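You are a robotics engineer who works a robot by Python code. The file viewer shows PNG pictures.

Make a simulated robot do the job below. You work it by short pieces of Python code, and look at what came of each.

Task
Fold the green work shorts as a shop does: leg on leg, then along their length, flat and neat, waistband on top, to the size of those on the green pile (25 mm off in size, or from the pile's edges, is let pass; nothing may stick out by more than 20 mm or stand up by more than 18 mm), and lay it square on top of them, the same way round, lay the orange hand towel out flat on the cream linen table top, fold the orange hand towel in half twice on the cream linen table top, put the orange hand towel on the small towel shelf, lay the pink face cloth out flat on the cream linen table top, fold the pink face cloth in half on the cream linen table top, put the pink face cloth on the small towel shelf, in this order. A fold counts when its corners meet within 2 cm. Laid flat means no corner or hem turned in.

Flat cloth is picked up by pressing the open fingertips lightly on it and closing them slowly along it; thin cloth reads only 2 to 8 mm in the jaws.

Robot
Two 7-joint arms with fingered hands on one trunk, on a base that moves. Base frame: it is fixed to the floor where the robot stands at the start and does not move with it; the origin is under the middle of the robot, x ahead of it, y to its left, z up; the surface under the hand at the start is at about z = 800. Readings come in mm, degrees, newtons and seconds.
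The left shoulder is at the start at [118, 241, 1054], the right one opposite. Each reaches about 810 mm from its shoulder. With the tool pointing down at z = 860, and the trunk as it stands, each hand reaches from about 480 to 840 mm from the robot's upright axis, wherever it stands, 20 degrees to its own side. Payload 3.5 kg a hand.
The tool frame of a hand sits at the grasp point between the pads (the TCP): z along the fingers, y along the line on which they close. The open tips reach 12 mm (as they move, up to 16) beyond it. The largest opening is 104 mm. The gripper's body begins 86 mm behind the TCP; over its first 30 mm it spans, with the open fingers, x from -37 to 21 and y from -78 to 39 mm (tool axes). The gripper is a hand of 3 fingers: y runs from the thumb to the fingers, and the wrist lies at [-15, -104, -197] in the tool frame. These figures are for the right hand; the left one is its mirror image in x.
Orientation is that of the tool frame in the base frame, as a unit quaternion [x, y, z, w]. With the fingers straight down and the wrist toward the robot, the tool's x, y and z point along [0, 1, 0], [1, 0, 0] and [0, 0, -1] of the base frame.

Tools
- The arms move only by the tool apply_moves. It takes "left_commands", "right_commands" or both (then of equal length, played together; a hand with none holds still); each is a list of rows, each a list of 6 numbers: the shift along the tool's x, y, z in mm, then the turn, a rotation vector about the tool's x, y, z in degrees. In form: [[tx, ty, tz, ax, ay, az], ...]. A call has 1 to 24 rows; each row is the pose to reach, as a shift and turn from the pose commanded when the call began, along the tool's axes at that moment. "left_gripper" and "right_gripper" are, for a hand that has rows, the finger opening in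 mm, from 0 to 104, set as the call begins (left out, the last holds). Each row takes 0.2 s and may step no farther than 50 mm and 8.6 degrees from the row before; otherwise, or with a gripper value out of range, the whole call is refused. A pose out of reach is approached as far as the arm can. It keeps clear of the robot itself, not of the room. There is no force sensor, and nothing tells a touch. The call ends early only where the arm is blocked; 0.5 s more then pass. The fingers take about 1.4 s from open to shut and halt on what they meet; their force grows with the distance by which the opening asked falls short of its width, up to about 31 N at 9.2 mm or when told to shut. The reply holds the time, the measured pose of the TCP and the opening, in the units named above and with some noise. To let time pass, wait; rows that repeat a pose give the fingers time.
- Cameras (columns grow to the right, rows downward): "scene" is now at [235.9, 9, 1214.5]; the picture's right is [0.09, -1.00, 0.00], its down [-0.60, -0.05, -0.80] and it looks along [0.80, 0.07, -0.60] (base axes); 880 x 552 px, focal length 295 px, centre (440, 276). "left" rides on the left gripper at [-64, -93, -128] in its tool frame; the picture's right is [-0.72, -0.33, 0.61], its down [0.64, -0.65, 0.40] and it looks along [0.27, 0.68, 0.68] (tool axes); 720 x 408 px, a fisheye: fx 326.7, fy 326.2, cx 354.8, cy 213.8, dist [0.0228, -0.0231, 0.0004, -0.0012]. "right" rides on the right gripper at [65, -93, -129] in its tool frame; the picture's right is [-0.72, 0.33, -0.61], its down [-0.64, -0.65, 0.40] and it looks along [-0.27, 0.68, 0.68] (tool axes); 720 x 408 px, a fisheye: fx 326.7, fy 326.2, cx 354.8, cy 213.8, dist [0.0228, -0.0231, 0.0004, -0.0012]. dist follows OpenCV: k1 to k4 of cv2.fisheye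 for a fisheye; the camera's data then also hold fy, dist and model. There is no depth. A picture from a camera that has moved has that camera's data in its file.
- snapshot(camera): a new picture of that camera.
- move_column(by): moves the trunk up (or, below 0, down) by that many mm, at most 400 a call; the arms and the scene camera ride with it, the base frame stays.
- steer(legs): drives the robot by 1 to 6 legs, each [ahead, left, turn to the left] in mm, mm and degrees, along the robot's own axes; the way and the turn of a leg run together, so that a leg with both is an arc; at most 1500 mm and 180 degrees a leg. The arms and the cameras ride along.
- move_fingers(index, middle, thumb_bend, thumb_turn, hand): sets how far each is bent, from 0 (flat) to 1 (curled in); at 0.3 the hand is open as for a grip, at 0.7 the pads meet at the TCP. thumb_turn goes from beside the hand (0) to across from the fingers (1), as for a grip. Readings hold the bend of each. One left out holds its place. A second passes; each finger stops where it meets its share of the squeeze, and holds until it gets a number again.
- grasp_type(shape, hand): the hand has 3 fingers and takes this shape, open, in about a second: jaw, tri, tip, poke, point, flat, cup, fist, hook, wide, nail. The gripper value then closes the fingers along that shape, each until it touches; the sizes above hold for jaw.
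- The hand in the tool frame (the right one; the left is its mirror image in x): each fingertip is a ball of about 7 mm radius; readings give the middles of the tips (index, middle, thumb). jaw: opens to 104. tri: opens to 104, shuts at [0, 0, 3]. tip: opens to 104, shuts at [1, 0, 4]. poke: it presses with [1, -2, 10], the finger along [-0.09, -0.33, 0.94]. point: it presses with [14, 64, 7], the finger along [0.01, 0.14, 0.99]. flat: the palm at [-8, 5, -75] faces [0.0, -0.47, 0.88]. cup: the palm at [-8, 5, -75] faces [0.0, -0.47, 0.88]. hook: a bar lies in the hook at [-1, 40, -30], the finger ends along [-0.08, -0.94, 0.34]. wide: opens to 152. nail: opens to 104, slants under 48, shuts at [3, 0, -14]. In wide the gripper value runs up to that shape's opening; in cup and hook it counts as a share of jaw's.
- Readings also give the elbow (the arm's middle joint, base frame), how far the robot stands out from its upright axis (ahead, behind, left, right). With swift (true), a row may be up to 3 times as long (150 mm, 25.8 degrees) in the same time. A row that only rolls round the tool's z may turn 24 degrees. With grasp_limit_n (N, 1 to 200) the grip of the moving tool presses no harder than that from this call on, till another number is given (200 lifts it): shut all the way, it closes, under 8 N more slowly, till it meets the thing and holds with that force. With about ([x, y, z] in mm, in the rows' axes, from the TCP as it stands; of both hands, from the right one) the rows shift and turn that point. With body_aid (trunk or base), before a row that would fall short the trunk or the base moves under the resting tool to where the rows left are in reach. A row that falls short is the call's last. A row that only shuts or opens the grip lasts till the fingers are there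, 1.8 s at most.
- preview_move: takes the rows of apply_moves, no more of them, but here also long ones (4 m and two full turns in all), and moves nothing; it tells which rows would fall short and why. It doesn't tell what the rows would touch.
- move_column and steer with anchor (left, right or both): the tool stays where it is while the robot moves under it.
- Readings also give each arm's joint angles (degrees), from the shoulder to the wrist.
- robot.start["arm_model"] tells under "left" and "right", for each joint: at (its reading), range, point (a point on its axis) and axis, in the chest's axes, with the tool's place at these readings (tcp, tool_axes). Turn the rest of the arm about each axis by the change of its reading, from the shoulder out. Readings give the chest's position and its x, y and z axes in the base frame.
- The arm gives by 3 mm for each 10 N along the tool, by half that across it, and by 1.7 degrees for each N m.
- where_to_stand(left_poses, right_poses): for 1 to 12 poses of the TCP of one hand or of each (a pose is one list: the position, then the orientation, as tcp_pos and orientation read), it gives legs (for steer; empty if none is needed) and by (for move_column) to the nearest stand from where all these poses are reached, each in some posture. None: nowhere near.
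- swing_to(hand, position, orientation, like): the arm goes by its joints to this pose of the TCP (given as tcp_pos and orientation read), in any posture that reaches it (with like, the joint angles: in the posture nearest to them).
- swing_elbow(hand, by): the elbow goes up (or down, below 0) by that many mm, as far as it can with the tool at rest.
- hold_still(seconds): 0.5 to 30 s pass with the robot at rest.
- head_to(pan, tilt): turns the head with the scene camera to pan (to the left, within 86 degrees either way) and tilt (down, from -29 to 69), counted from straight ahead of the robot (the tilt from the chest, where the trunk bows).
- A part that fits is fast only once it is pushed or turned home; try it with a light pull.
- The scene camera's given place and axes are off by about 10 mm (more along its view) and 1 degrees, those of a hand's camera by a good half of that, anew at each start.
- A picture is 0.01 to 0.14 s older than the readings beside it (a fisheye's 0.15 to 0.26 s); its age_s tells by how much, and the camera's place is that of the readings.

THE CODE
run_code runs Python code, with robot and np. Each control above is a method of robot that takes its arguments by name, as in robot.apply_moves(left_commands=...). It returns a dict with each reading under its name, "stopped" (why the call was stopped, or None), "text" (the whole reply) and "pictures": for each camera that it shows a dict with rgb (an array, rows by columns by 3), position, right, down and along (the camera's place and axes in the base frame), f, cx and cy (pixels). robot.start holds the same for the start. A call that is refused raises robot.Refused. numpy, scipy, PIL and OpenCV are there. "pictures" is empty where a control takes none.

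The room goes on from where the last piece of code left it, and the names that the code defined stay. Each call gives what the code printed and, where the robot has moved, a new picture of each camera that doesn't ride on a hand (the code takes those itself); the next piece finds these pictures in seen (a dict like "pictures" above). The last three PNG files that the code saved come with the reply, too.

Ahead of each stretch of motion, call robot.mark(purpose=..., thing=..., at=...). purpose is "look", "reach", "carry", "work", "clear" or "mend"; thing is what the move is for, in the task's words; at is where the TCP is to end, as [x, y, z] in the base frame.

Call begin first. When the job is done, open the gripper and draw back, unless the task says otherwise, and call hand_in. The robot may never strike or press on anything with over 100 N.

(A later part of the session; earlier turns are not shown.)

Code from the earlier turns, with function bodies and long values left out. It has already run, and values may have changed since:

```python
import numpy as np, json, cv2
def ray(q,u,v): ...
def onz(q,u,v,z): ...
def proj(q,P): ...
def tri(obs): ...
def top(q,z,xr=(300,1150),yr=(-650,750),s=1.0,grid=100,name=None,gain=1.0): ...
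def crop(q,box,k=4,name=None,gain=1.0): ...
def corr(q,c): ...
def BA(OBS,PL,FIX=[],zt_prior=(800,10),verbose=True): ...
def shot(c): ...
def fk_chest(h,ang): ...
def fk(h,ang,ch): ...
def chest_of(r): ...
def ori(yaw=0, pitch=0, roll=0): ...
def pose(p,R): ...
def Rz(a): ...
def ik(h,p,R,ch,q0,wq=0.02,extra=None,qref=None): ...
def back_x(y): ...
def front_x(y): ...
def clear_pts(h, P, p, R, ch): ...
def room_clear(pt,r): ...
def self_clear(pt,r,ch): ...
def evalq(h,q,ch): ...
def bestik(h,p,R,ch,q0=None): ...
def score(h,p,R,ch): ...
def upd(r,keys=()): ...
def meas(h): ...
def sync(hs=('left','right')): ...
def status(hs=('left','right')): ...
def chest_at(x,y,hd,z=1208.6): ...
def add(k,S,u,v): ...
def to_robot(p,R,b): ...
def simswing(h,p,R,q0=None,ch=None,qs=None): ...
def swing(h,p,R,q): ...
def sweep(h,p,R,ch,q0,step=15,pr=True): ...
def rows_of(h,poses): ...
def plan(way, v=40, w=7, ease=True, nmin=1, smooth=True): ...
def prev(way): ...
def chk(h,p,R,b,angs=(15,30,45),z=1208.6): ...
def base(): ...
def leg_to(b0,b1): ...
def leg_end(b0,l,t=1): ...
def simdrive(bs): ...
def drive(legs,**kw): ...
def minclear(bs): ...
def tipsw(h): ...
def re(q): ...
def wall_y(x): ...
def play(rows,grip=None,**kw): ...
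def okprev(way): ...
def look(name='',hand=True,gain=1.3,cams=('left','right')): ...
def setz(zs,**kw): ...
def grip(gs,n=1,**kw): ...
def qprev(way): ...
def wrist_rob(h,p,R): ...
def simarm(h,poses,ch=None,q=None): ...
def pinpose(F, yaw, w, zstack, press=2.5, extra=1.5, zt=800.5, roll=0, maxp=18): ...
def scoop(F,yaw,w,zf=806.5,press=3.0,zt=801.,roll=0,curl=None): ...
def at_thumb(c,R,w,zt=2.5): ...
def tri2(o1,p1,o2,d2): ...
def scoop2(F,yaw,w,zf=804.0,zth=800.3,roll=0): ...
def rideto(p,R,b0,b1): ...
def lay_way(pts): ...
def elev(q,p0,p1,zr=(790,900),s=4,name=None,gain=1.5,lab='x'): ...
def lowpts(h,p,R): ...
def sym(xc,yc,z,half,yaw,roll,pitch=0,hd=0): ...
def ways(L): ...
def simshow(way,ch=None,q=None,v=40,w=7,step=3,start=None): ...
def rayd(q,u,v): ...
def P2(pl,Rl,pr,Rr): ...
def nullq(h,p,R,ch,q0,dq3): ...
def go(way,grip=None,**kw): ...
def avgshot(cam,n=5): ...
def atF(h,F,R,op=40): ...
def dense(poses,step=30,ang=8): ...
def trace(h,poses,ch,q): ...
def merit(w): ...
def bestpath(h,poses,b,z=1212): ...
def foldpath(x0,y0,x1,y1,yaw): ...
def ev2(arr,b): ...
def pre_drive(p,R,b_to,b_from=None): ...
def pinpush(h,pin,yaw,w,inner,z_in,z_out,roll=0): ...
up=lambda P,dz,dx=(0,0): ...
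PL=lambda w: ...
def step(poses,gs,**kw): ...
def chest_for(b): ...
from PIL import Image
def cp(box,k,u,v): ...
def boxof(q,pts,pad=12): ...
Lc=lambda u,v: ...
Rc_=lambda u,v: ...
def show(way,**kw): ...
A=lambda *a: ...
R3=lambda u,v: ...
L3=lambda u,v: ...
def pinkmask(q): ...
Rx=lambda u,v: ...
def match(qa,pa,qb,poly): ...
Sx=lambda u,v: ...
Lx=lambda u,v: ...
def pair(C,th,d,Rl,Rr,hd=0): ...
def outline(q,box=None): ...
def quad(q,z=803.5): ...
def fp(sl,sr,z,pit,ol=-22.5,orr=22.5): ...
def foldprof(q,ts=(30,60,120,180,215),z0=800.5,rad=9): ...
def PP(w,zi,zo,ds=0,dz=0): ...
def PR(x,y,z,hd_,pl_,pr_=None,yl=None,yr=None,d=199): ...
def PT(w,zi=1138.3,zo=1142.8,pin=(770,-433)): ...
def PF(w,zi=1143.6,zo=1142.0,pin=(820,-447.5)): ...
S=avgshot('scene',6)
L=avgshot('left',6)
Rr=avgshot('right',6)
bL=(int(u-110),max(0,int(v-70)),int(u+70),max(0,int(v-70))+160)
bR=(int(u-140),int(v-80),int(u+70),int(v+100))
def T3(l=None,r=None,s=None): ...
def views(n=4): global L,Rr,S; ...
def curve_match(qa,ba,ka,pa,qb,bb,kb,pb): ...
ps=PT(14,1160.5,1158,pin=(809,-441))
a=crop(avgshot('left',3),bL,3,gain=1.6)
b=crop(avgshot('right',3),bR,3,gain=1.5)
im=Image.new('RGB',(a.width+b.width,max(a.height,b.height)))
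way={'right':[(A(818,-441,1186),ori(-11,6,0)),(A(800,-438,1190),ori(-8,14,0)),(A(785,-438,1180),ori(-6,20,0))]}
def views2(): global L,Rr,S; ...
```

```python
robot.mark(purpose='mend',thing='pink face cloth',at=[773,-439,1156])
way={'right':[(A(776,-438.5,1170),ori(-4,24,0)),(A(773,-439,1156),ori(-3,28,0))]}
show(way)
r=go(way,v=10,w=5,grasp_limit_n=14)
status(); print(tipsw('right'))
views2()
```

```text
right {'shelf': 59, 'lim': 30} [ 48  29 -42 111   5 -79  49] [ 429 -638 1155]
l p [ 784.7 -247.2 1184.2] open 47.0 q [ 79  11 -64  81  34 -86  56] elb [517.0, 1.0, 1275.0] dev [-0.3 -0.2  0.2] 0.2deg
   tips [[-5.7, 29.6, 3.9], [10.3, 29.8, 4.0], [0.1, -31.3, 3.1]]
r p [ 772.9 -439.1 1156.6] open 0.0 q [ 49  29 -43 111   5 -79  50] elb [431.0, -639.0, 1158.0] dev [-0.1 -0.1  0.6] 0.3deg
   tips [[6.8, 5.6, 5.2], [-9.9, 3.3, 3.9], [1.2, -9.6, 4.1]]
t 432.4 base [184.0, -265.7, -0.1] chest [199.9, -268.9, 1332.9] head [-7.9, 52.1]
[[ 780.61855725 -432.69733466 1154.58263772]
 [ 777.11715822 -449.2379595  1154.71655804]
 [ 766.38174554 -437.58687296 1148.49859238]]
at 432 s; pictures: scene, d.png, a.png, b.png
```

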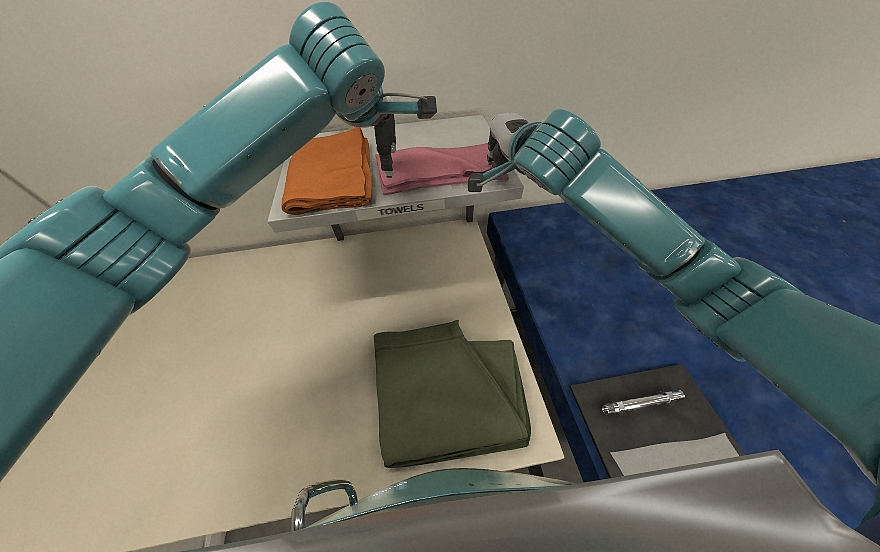

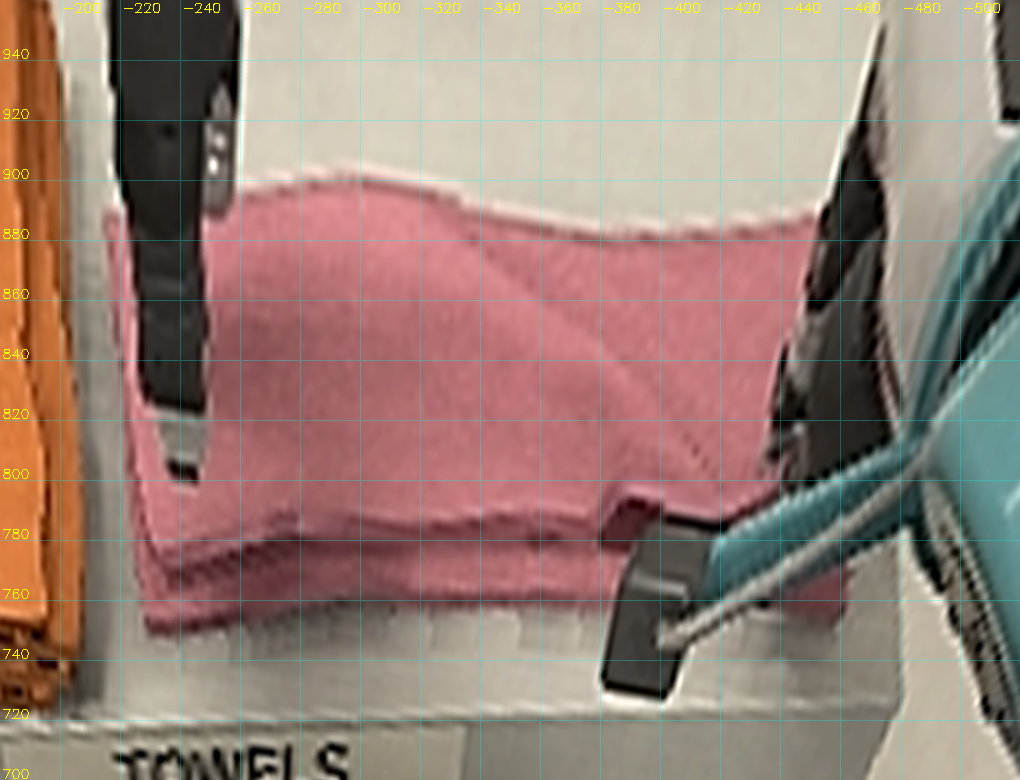

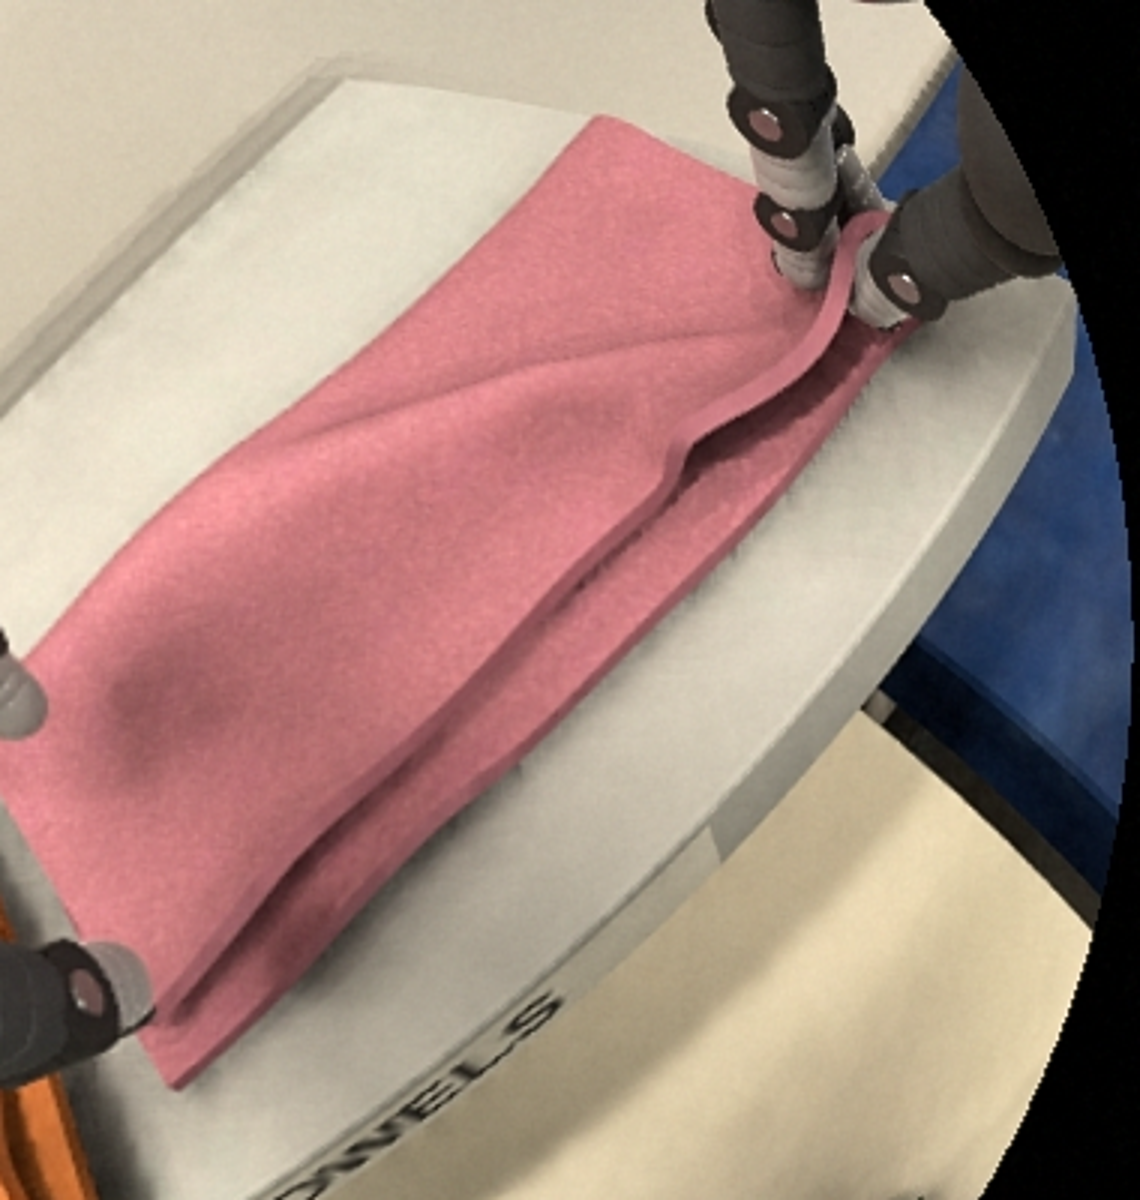

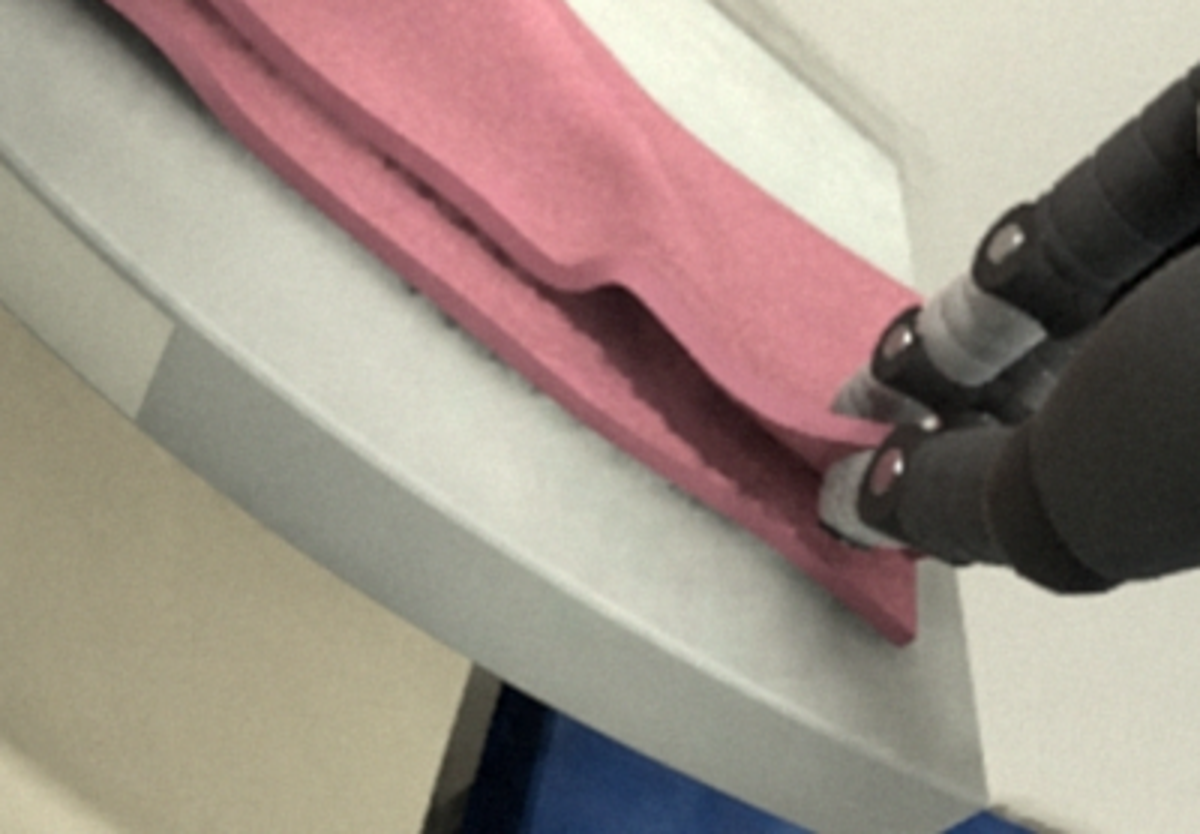

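```python
bL2=(340,0,720,400); bR2=(60,130,460,408)
print('bot R', onz(Rr,*cp(bR2,3,910,632),1133).round(1), onz(Rr,*cp(bR2,3,910,645),1130).round(1))
print('bot L', onz(L,*cp(bL2,3,175,1075),1133).round(1), onz(L,*cp(bL2,3,177,1090),1130).round(1))
print('top L', onz(L,*cp(bL2,3,160,1008),1138).round(1), onz(L,*cp(bL2,3,160,1008),1142).round(1))
print('fold R', tri([(L,*cp(bL2,3,600,116)),(Rr,*cp(bR2,3,920,298))]))
print('ripple', tri([(L,*cp(bL2,3,692,445)),(Rr,*cp(bR2,3,622,286))]))
for uv in [(250,105),(400,250),(600,410),(800,570)]: print('bot hem',onz(Rr,*cp(bR2,3,*uv),1133).round(1))
for uv in [(250,15),(400,130),(560,260)]: print('top hem',onz(Rr,*cp(bR2,3,*uv),1138).round(1))
crop(L,(365,290,465,390),8,'a.png',gain=1.7); crop(Rr,(300,240,400,360),8,'b.png',gain=1.9); crop(S,(370,165,410,200),20,'c.png',gain=1.4)
```

```text
bot R [ 761.9 -461.5 1133. ] [ 762.5 -464.5 1130. ]
bot L [ 758.  -228.4 1133. ] [ 756.5 -226.  1130. ]
top L [ 769.8 -233.8 1138. ] [ 767.3 -235.7 1142. ]
fold R (array([ 870.29920354, -459.60524438, 1147.03173572]), [np.float64(1.0687216784951403), np.float64(1.0687216784951172)])
ripple (array([ 779.58018795, -384.32821399, 1144.27938917]), [np.float64(0.6164555974582122), np.float64(0.6164555974582177)])
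bot hem [ 768.2 -319.  1133. ]
bot hem [ 765. -353. 1133.]
bot hem [ 764.2 -393.1 1133. ]
bot hem [ 759.7 -435.5 1133. ]
top hem [ 780.2 -306.4 1138. ]
top hem [ 784.4 -339.3 1138. ]
top hem [ 785.1 -374.6 1138. ]
at 432 s; pictures: a.png, b.png, c.png
```

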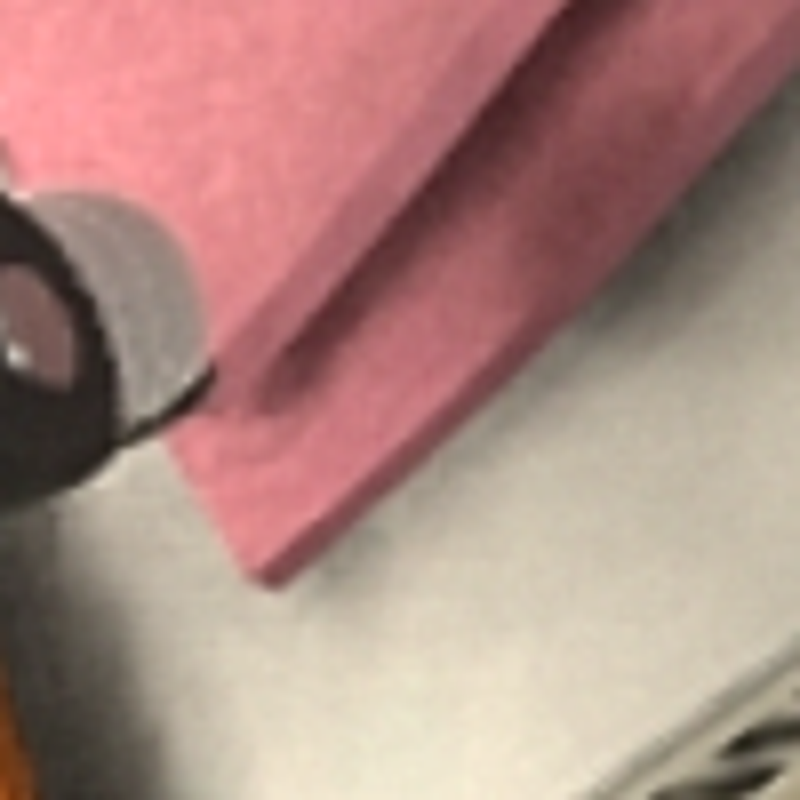

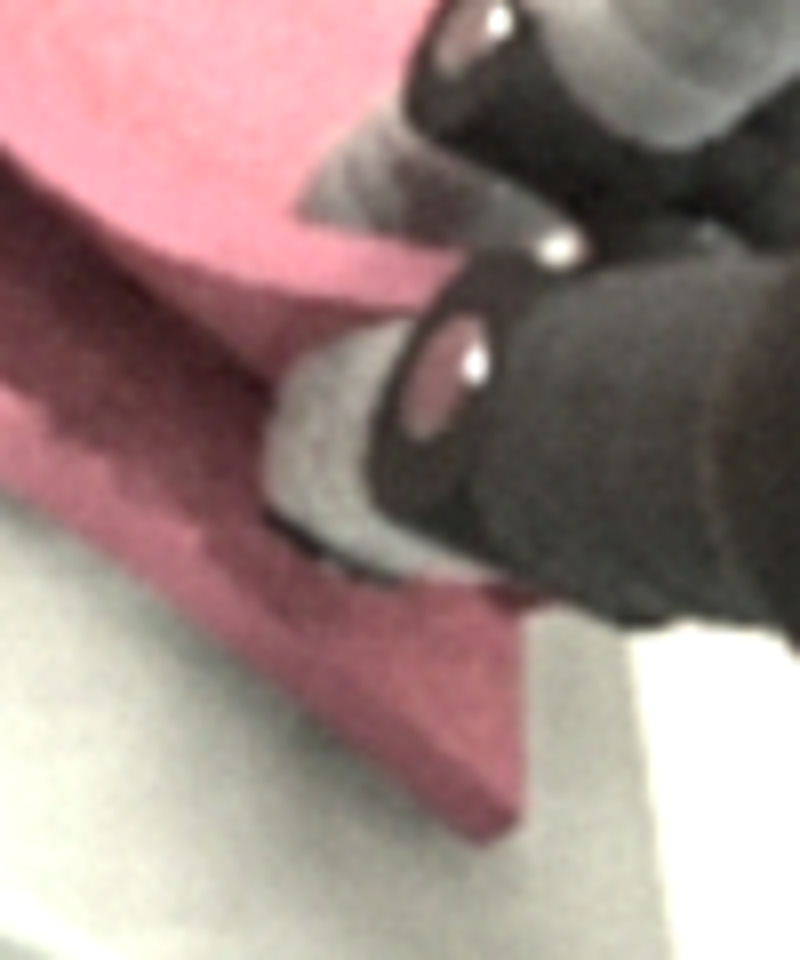

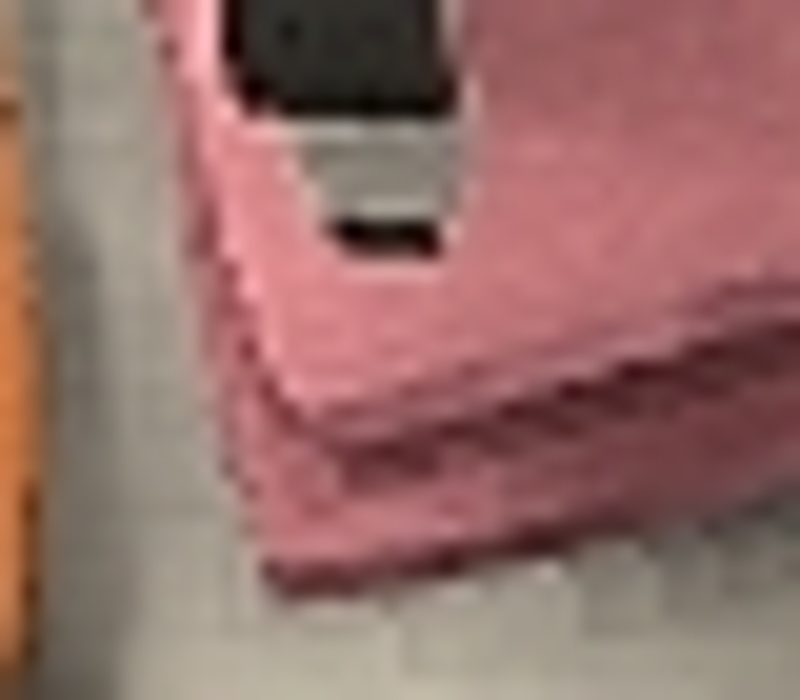

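```python
robot.mark(purpose='mend',thing='pink face cloth',at=[773,-442,1158])
r=play({'right':[(A(773,-442,1158),ori(-3,25,0))]},grasp_limit_n=14)
robot.mark(purpose='clear',thing='pink face cloth',at=[735,-444,1172])
rows=[(A(771,-442,1160),ori(-3,24,0)),(A(765,-442,1162),ori(-3,24,0)),(A(756,-443,1164),ori(-3,24,0)),(A(745,-444,1167),ori(-3,24,0)),(A(735,-444,1172),ori(-3,24,0))]
r=play({'right':rows},{'right':30},grasp_limit_n=14)
status(); print(tipsw('right'))
views2()
```

```text
l p [ 784.7 -247.1 1184.2] open 47.0 q [ 79  11 -64  81  34 -86  56] elb [517.0, 1.0, 1275.0] dev [-0.3 -0.1  0.2] 0.2deg
   tips [[-5.7, 29.6, 3.9], [10.3, 29.8, 4.0], [0.1, -31.3, 3.1]]
r p [ 734.6 -444.2 1171.7] open 30.8 q [ 49  31 -40 119  10 -89  49] elb [427.0, -649.0, 1162.0] dev [-0.4 -0.2 -0.3] 0.2deg
   tips [[5.9, 22.4, 4.2], [-10.7, 22.2, 4.1], [-0.2, -24.0, 3.4]]
t 434.4 base [184.0, -265.7, -0.1] chest [199.9, -268.8, 1332.9] head [-7.9, 52.1]
[[ 757.03750443 -439.49456615 1177.05044737]
 [ 755.93623722 -456.05946915 1177.01582287]
 [ 714.11314326 -443.28064605 1158.77546947]]
at 434 s; pictures: scene, d.png, a.png, b.png
```

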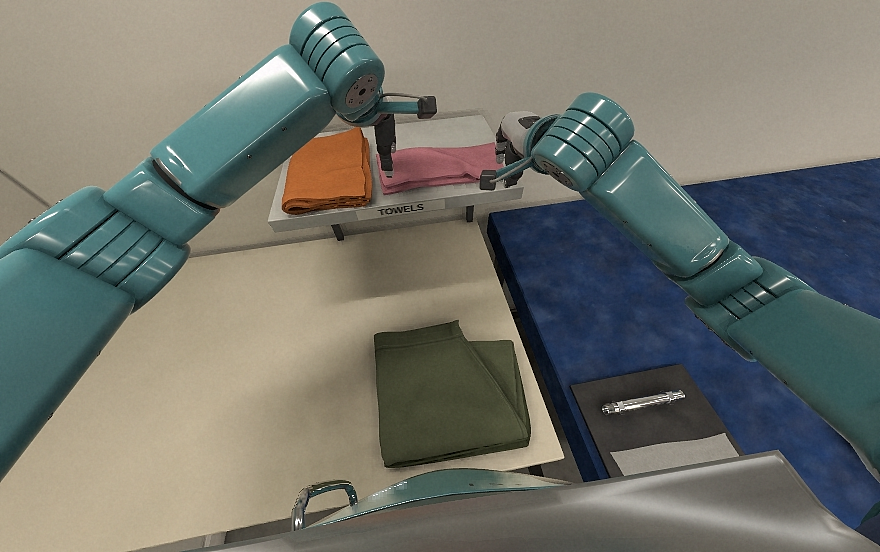

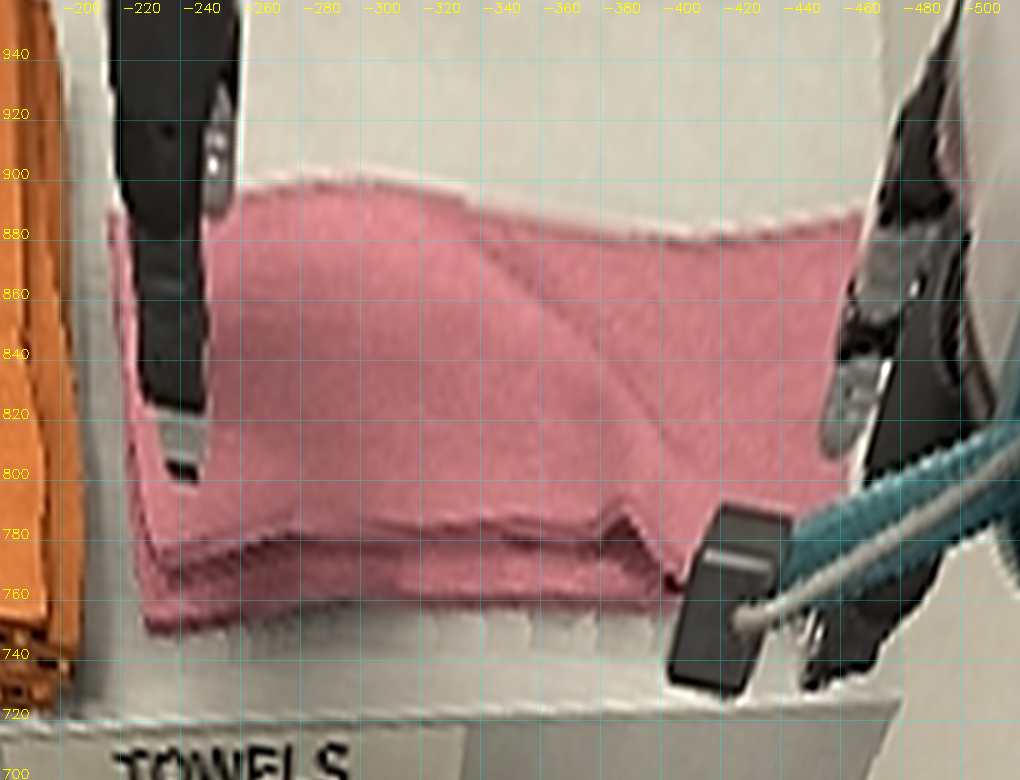

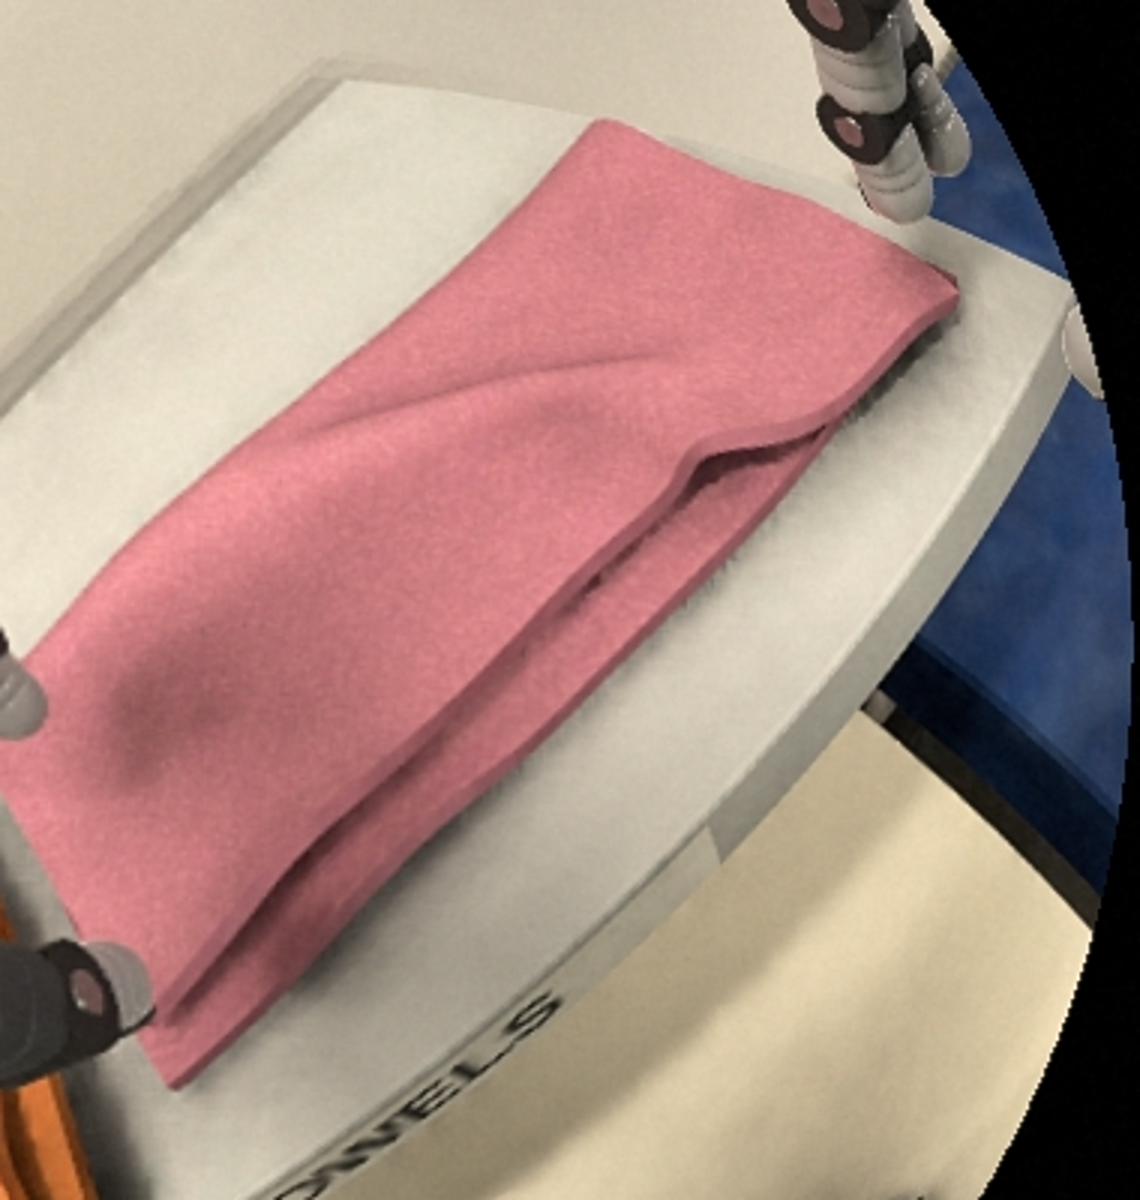

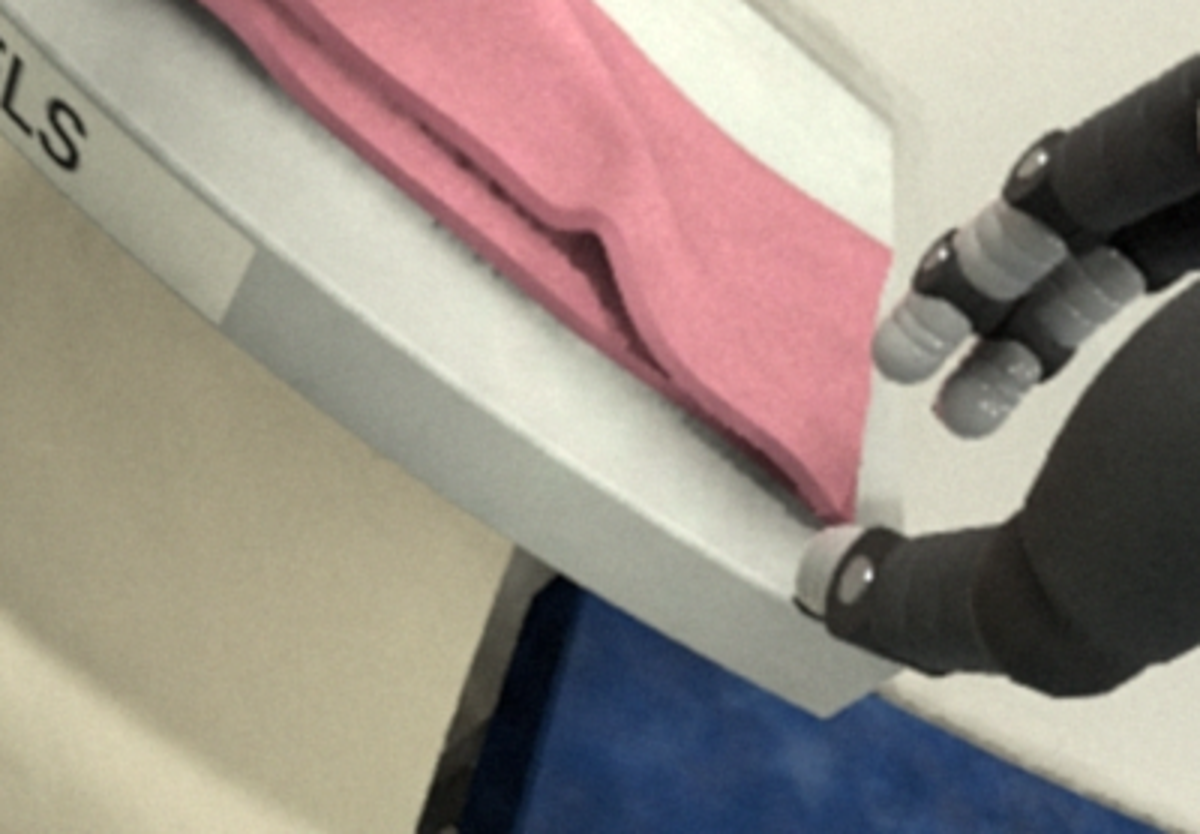

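```python
S=avgshot('scene',10); L=avgshot('left',8); Rr=avgshot('right',8)
for P in [(757,-227,1132),(768,-234,1140),(760,-463,1135)]:
    print(P,[np.round(proj(q,P),1) for q in (S,L,Rr)])
crop(Rr,(0,0,720,408),2,'a.png',gain=1.4)
u,v=proj(L,(757,-462,1135)); bL3=(int(u-25),int(v-25),int(u+25),int(v+25)); 
u,v=proj(Rr,(757,-462,1135)); bR3=(int(u-25),int(v-25),int(u+25),int(v+25))
Image.fromarray(np.hstack([np.array(crop(L,bL3,14,gain=1.7)),np.array(crop(Rr,bR3,14,gain=1.6))])).save('b.png')
u,v=proj(Rr,(762,-230,1136)); bR4=(max(0,int(u-25)),max(0,int(v-25)),max(0,int(u-25))+50,max(0,int(v-25))+50)
u,v=proj(L,(762,-230,1136)); bL4=(int(u-25),int(v-25),int(u+25),int(v+25))
u,v=proj(S,(762,-230,1136)); bS4=(int(u-12),int(v-12),int(u+13),int(v+13))
Image.fromarray(np.hstack([np.array(crop(L,bL4,12,gain=1.7)),np.array(crop(Rr,bR4,12,gain=1.6)),np.array(crop(S,bS4,24,gain=1.4))])).save('c.png')
print(bL3,bR3,bL4,bR4,bS4)
```

```text
(757, -227, 1132) [array([382.4, 193.7]), array([397.6, 360.9]), array([62.8, 77.3])]
(768, -234, 1140) [array([385.4, 185.9]), array([392.2, 337. ]), array([83.5, 69.5])]
(760, -463, 1135) [array([508.6, 177.4]), array([660.8,  90.9]), array([344.4, 303. ])]
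(638, 68, 688, 118) (318, 280, 368, 330) (369, 325, 419, 375) (47, 48, 97, 98) (371, 177, 396, 202)
at 434 s; pictures: a.png, b.png, c.png
```

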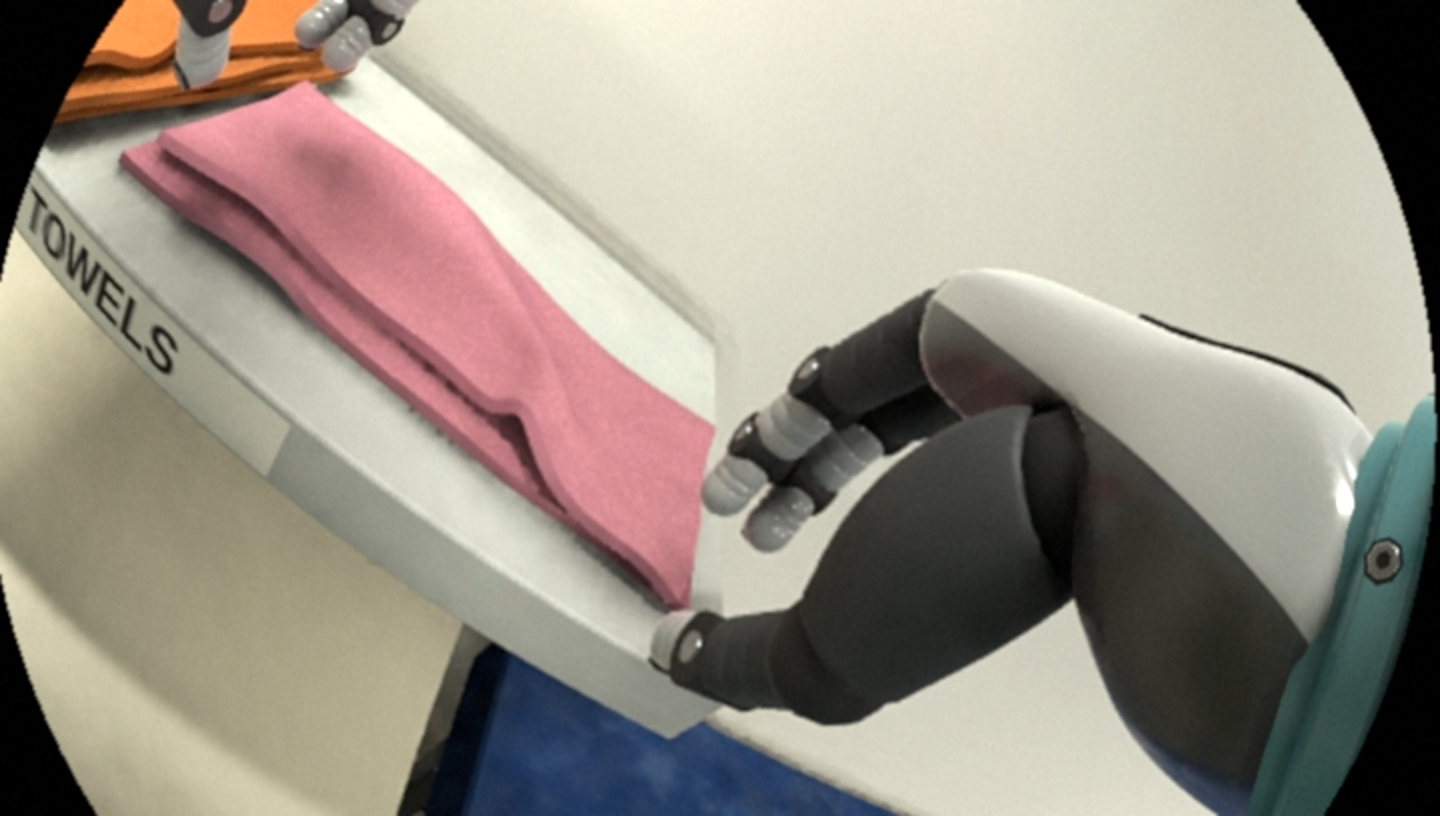

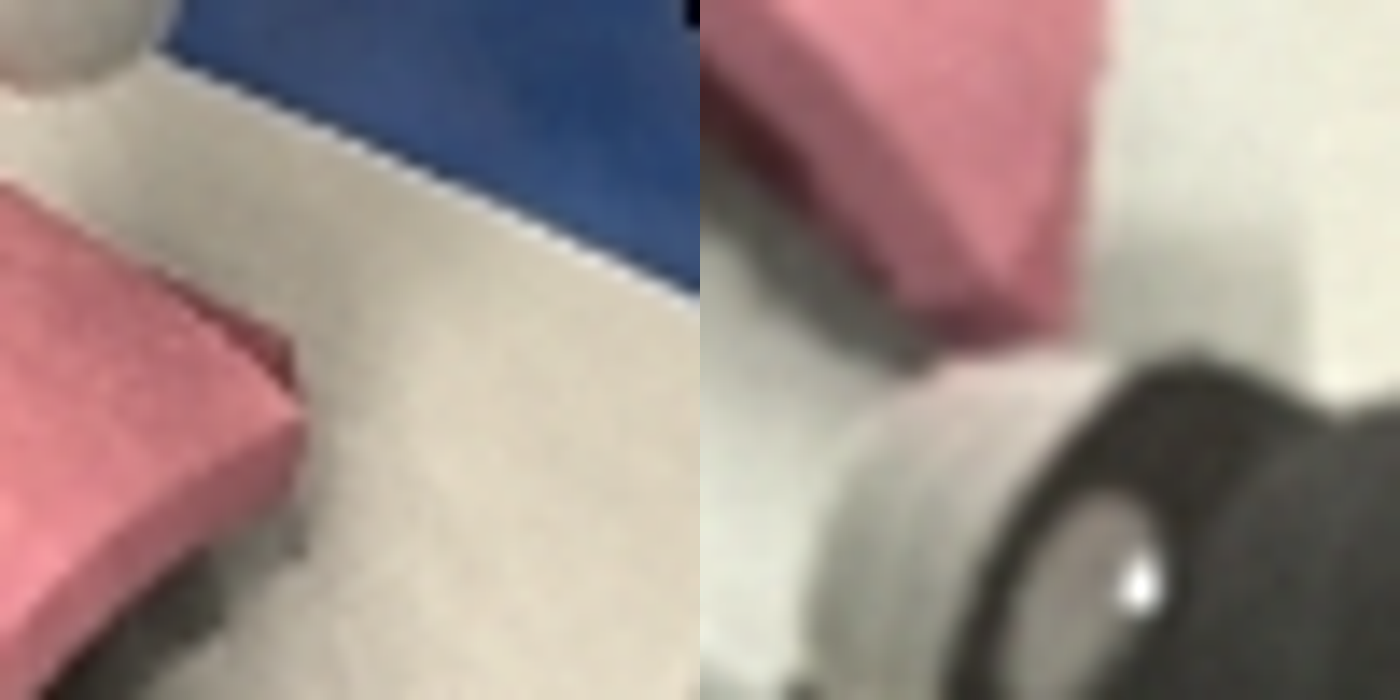

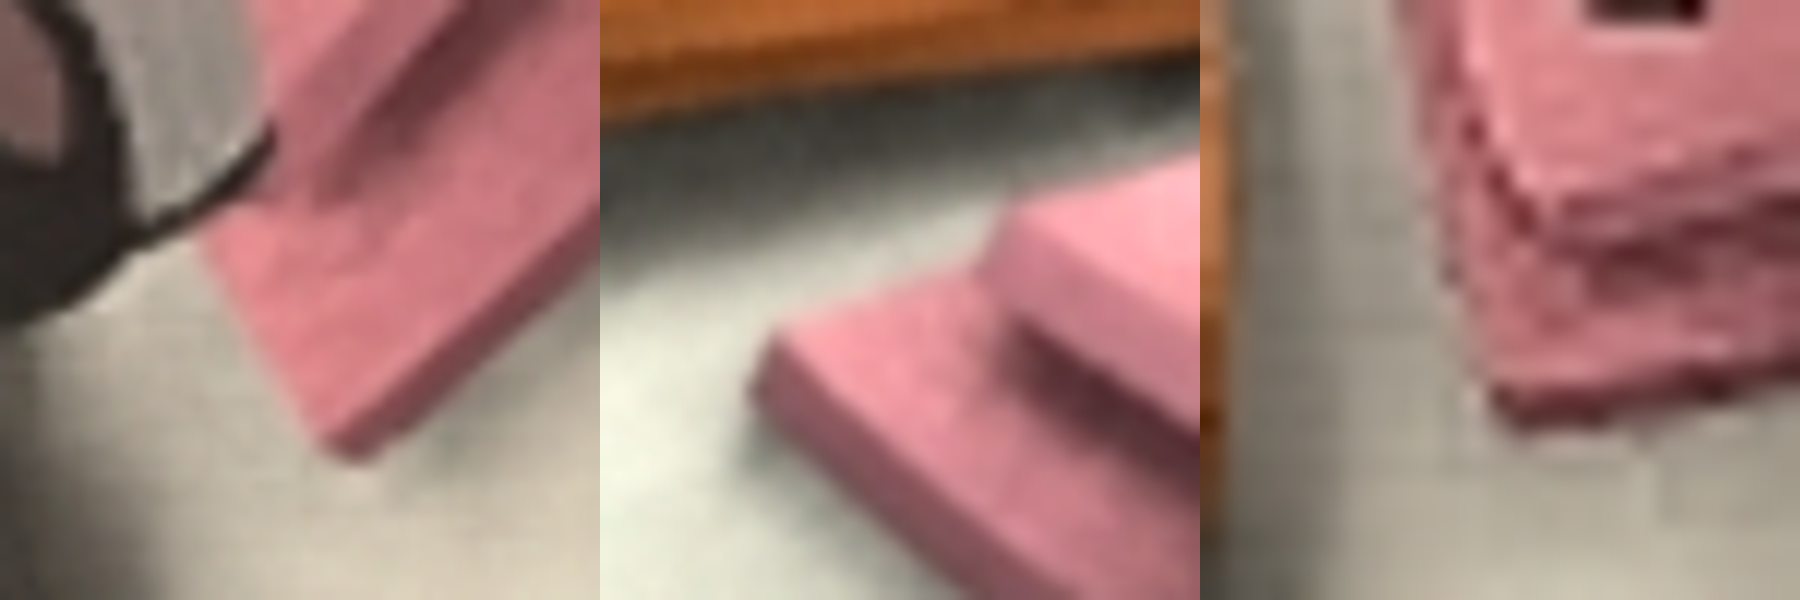

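```python
def t3(*o):
    p,e=tri(list(o)); print(p.round(1),np.round(e,1)); return p
print('left bottom (top face)'); b=t3((L,*cp(bL4,12,330,432)),(Rr,*cp(bR4,12,778-600,333)),(S,*cp(bS4,24,1495-1200,385)))
print('left top (top face)'); t=t3((L,*cp(bL4,12,268,150)),(Rr,*cp(bR4,12,1010-600,210)),(S,*cp(bS4,24,1538-1200,205)))
print(np.linalg.norm(b-t), np.linalg.norm((b-t)[:2]))
b=t3((L,*cp(bL4,12,345,448)),(Rr,*cp(bR4,12,763-600,365)))
t=t3((L,*cp(bL4,12,272,180)),(Rr,*cp(bR4,12,993-600,245)))
print(np.linalg.norm(b-t), np.linalg.norm((b-t)[:2]))
print('right top'); t=t3((L,*cp(bL3,14,305,412)),(Rr,*cp(bR3,14,1003-700,280)))
print('right bottom'); b=t3((L,*cp(bL3,14,290,340)),(Rr,*cp(bR3,14,1075-700,330)))
print(np.linalg.norm(b-t))
```

```text
left bottom (top face)
[ 755.4 -227.8 1134.9] [0.8 1.3 0.7]
left top (top face)
[ 765.8 -233.4 1143.2] [1.5 1.4 0.4]
14.412607134440798 11.844747290393313
[ 757.1 -225.2 1130.3] [0.6 0.6]
[ 766.3 -232.2 1140.2] [0.9 0.9]
15.144468960565028 11.483053312929842
right top
[ 758.3 -457.3 1135.7] [0.5 0.5]
right bottom
[ 763.1 -464.6 1132.2] [0.5 0.5]
9.412391086891525
at 434 s; pictures: none, as the robot has not moved
```

```python
way={'left':[(A(745,-235,1208),ori(-4,15,0)),(A(690,-170,1222),ori(-6,24,0)),(A(645,-70,1222),ori(-8,30,0))],
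     'right':[(A(710,-447,1188),ori(-2,26,0)),(A(675,-455,1205),ori(0,29,0)),(A(645,-465,1215),ori(0,32,0))]}
show(way); print(qprev(way))
```

```text
left {'shelf': 108, 'lim': 0} [ 63  62 -55 143  27 -78  67] [ 371  226 1265]
right {'shelf': 98, 'lim': 0} [ 43  41 -35 143  12 -95  52] [ 389 -697 1165]
(True, 'every row is in reach')
at 434 s; pictures: scene
```

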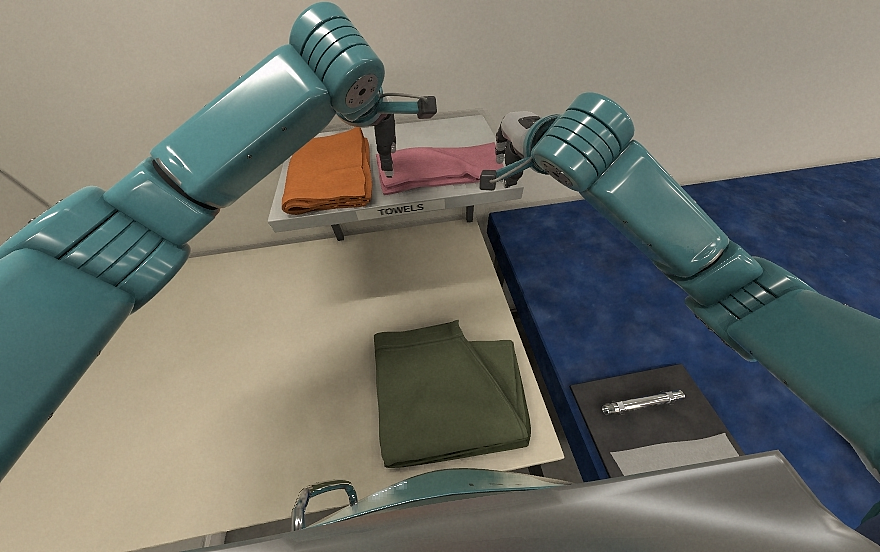

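```python
way={'left':[(A(755,-238,1210),ori(-4,15,0)),(A(715,-205,1238),ori(-6,24,0)),(A(690,-160,1255),ori(-8,32,0))],
     'right':[(A(718,-447,1192),ori(-2,27,0)),(A(700,-452,1218),ori(0,31,0)),(A(690,-458,1240),ori(0,35,0))]}
rows,res=show(way); ok=qprev(way); print(ok)
if ok[0] and all(res[h][0]['lim']>=5 for h in res):
    robot.mark(purpose='clear',thing='pink face cloth',at=[690,-458,1240])
    r=go(way,grip={'left':60,'right':60},v=30,w=6,grasp_limit_n=200)
    status(); print(tipsw('left'),tipsw('right'))
    S=avgshot('scene',6); L=avgshot('left',4); Rr=avgshot('right',4)
    crop(S,(250,90,560,250),5,'a.png',gain=1.2)
    Image.fromarray(np.vstack([np.array(crop(L,(0,0,720,408),2,gain=1.4)),np.array(crop(Rr,(0,0,720,408),2,gain=1.4))])).save('b.png')
    crop(S,(350,300,570,490),5,'c.png',gain=1.8)
```

```text
left {'shelf': 108, 'lim': 13} [ 73  38 -61 130  22 -89  66] [ 464  138 1261]
right {'shelf': 98, 'lim': 8} [ 48  38 -36 135  10 -91  49] [ 411 -682 1173]
(True, 'every row is in reach')
l p [ 689.1 -159.8 1255.4] open 57.8 q [ 73  38 -61 131  22 -89  66] elb [463.0, 139.0, 1261.0] dev [-0.9  0.2  0.4] 0.1deg
   tips [[-5.8, 37.3, 3.6], [10.8, 37.0, 4.6], [-0.4, -38.1, 2.9]]
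r p [ 690.3 -457.8 1240.4] open 58.2 q [ 48  38 -36 135  11 -91  50] elb [412.0, -683.0, 1176.0] dev [0.3 0.2 0.4] 0.3deg
   tips [[5.6, 37.1, 3.3], [-11.6, 36.8, 4.2], [-0.6, -37.6, 3.5]]
t 436.2 base [184.0, -265.7, -0.1] chest [199.8, -268.5, 1333.1] head [-7.9, 52.1]
[[ 721.46784558 -170.21196246 1272.18700718]
 [ 724.06307085 -153.81464973 1271.16576223]
 [ 658.61566248 -155.92075644 1232.68796277]] [[ 722.63418962 -452.15503952 1258.87416041]
 [ 722.87349318 -469.36012729 1258.05703823]
 [ 661.45193029 -458.48256538 1216.03418422]]
at 436 s; pictures: scene, a.png, b.png, c.png
```

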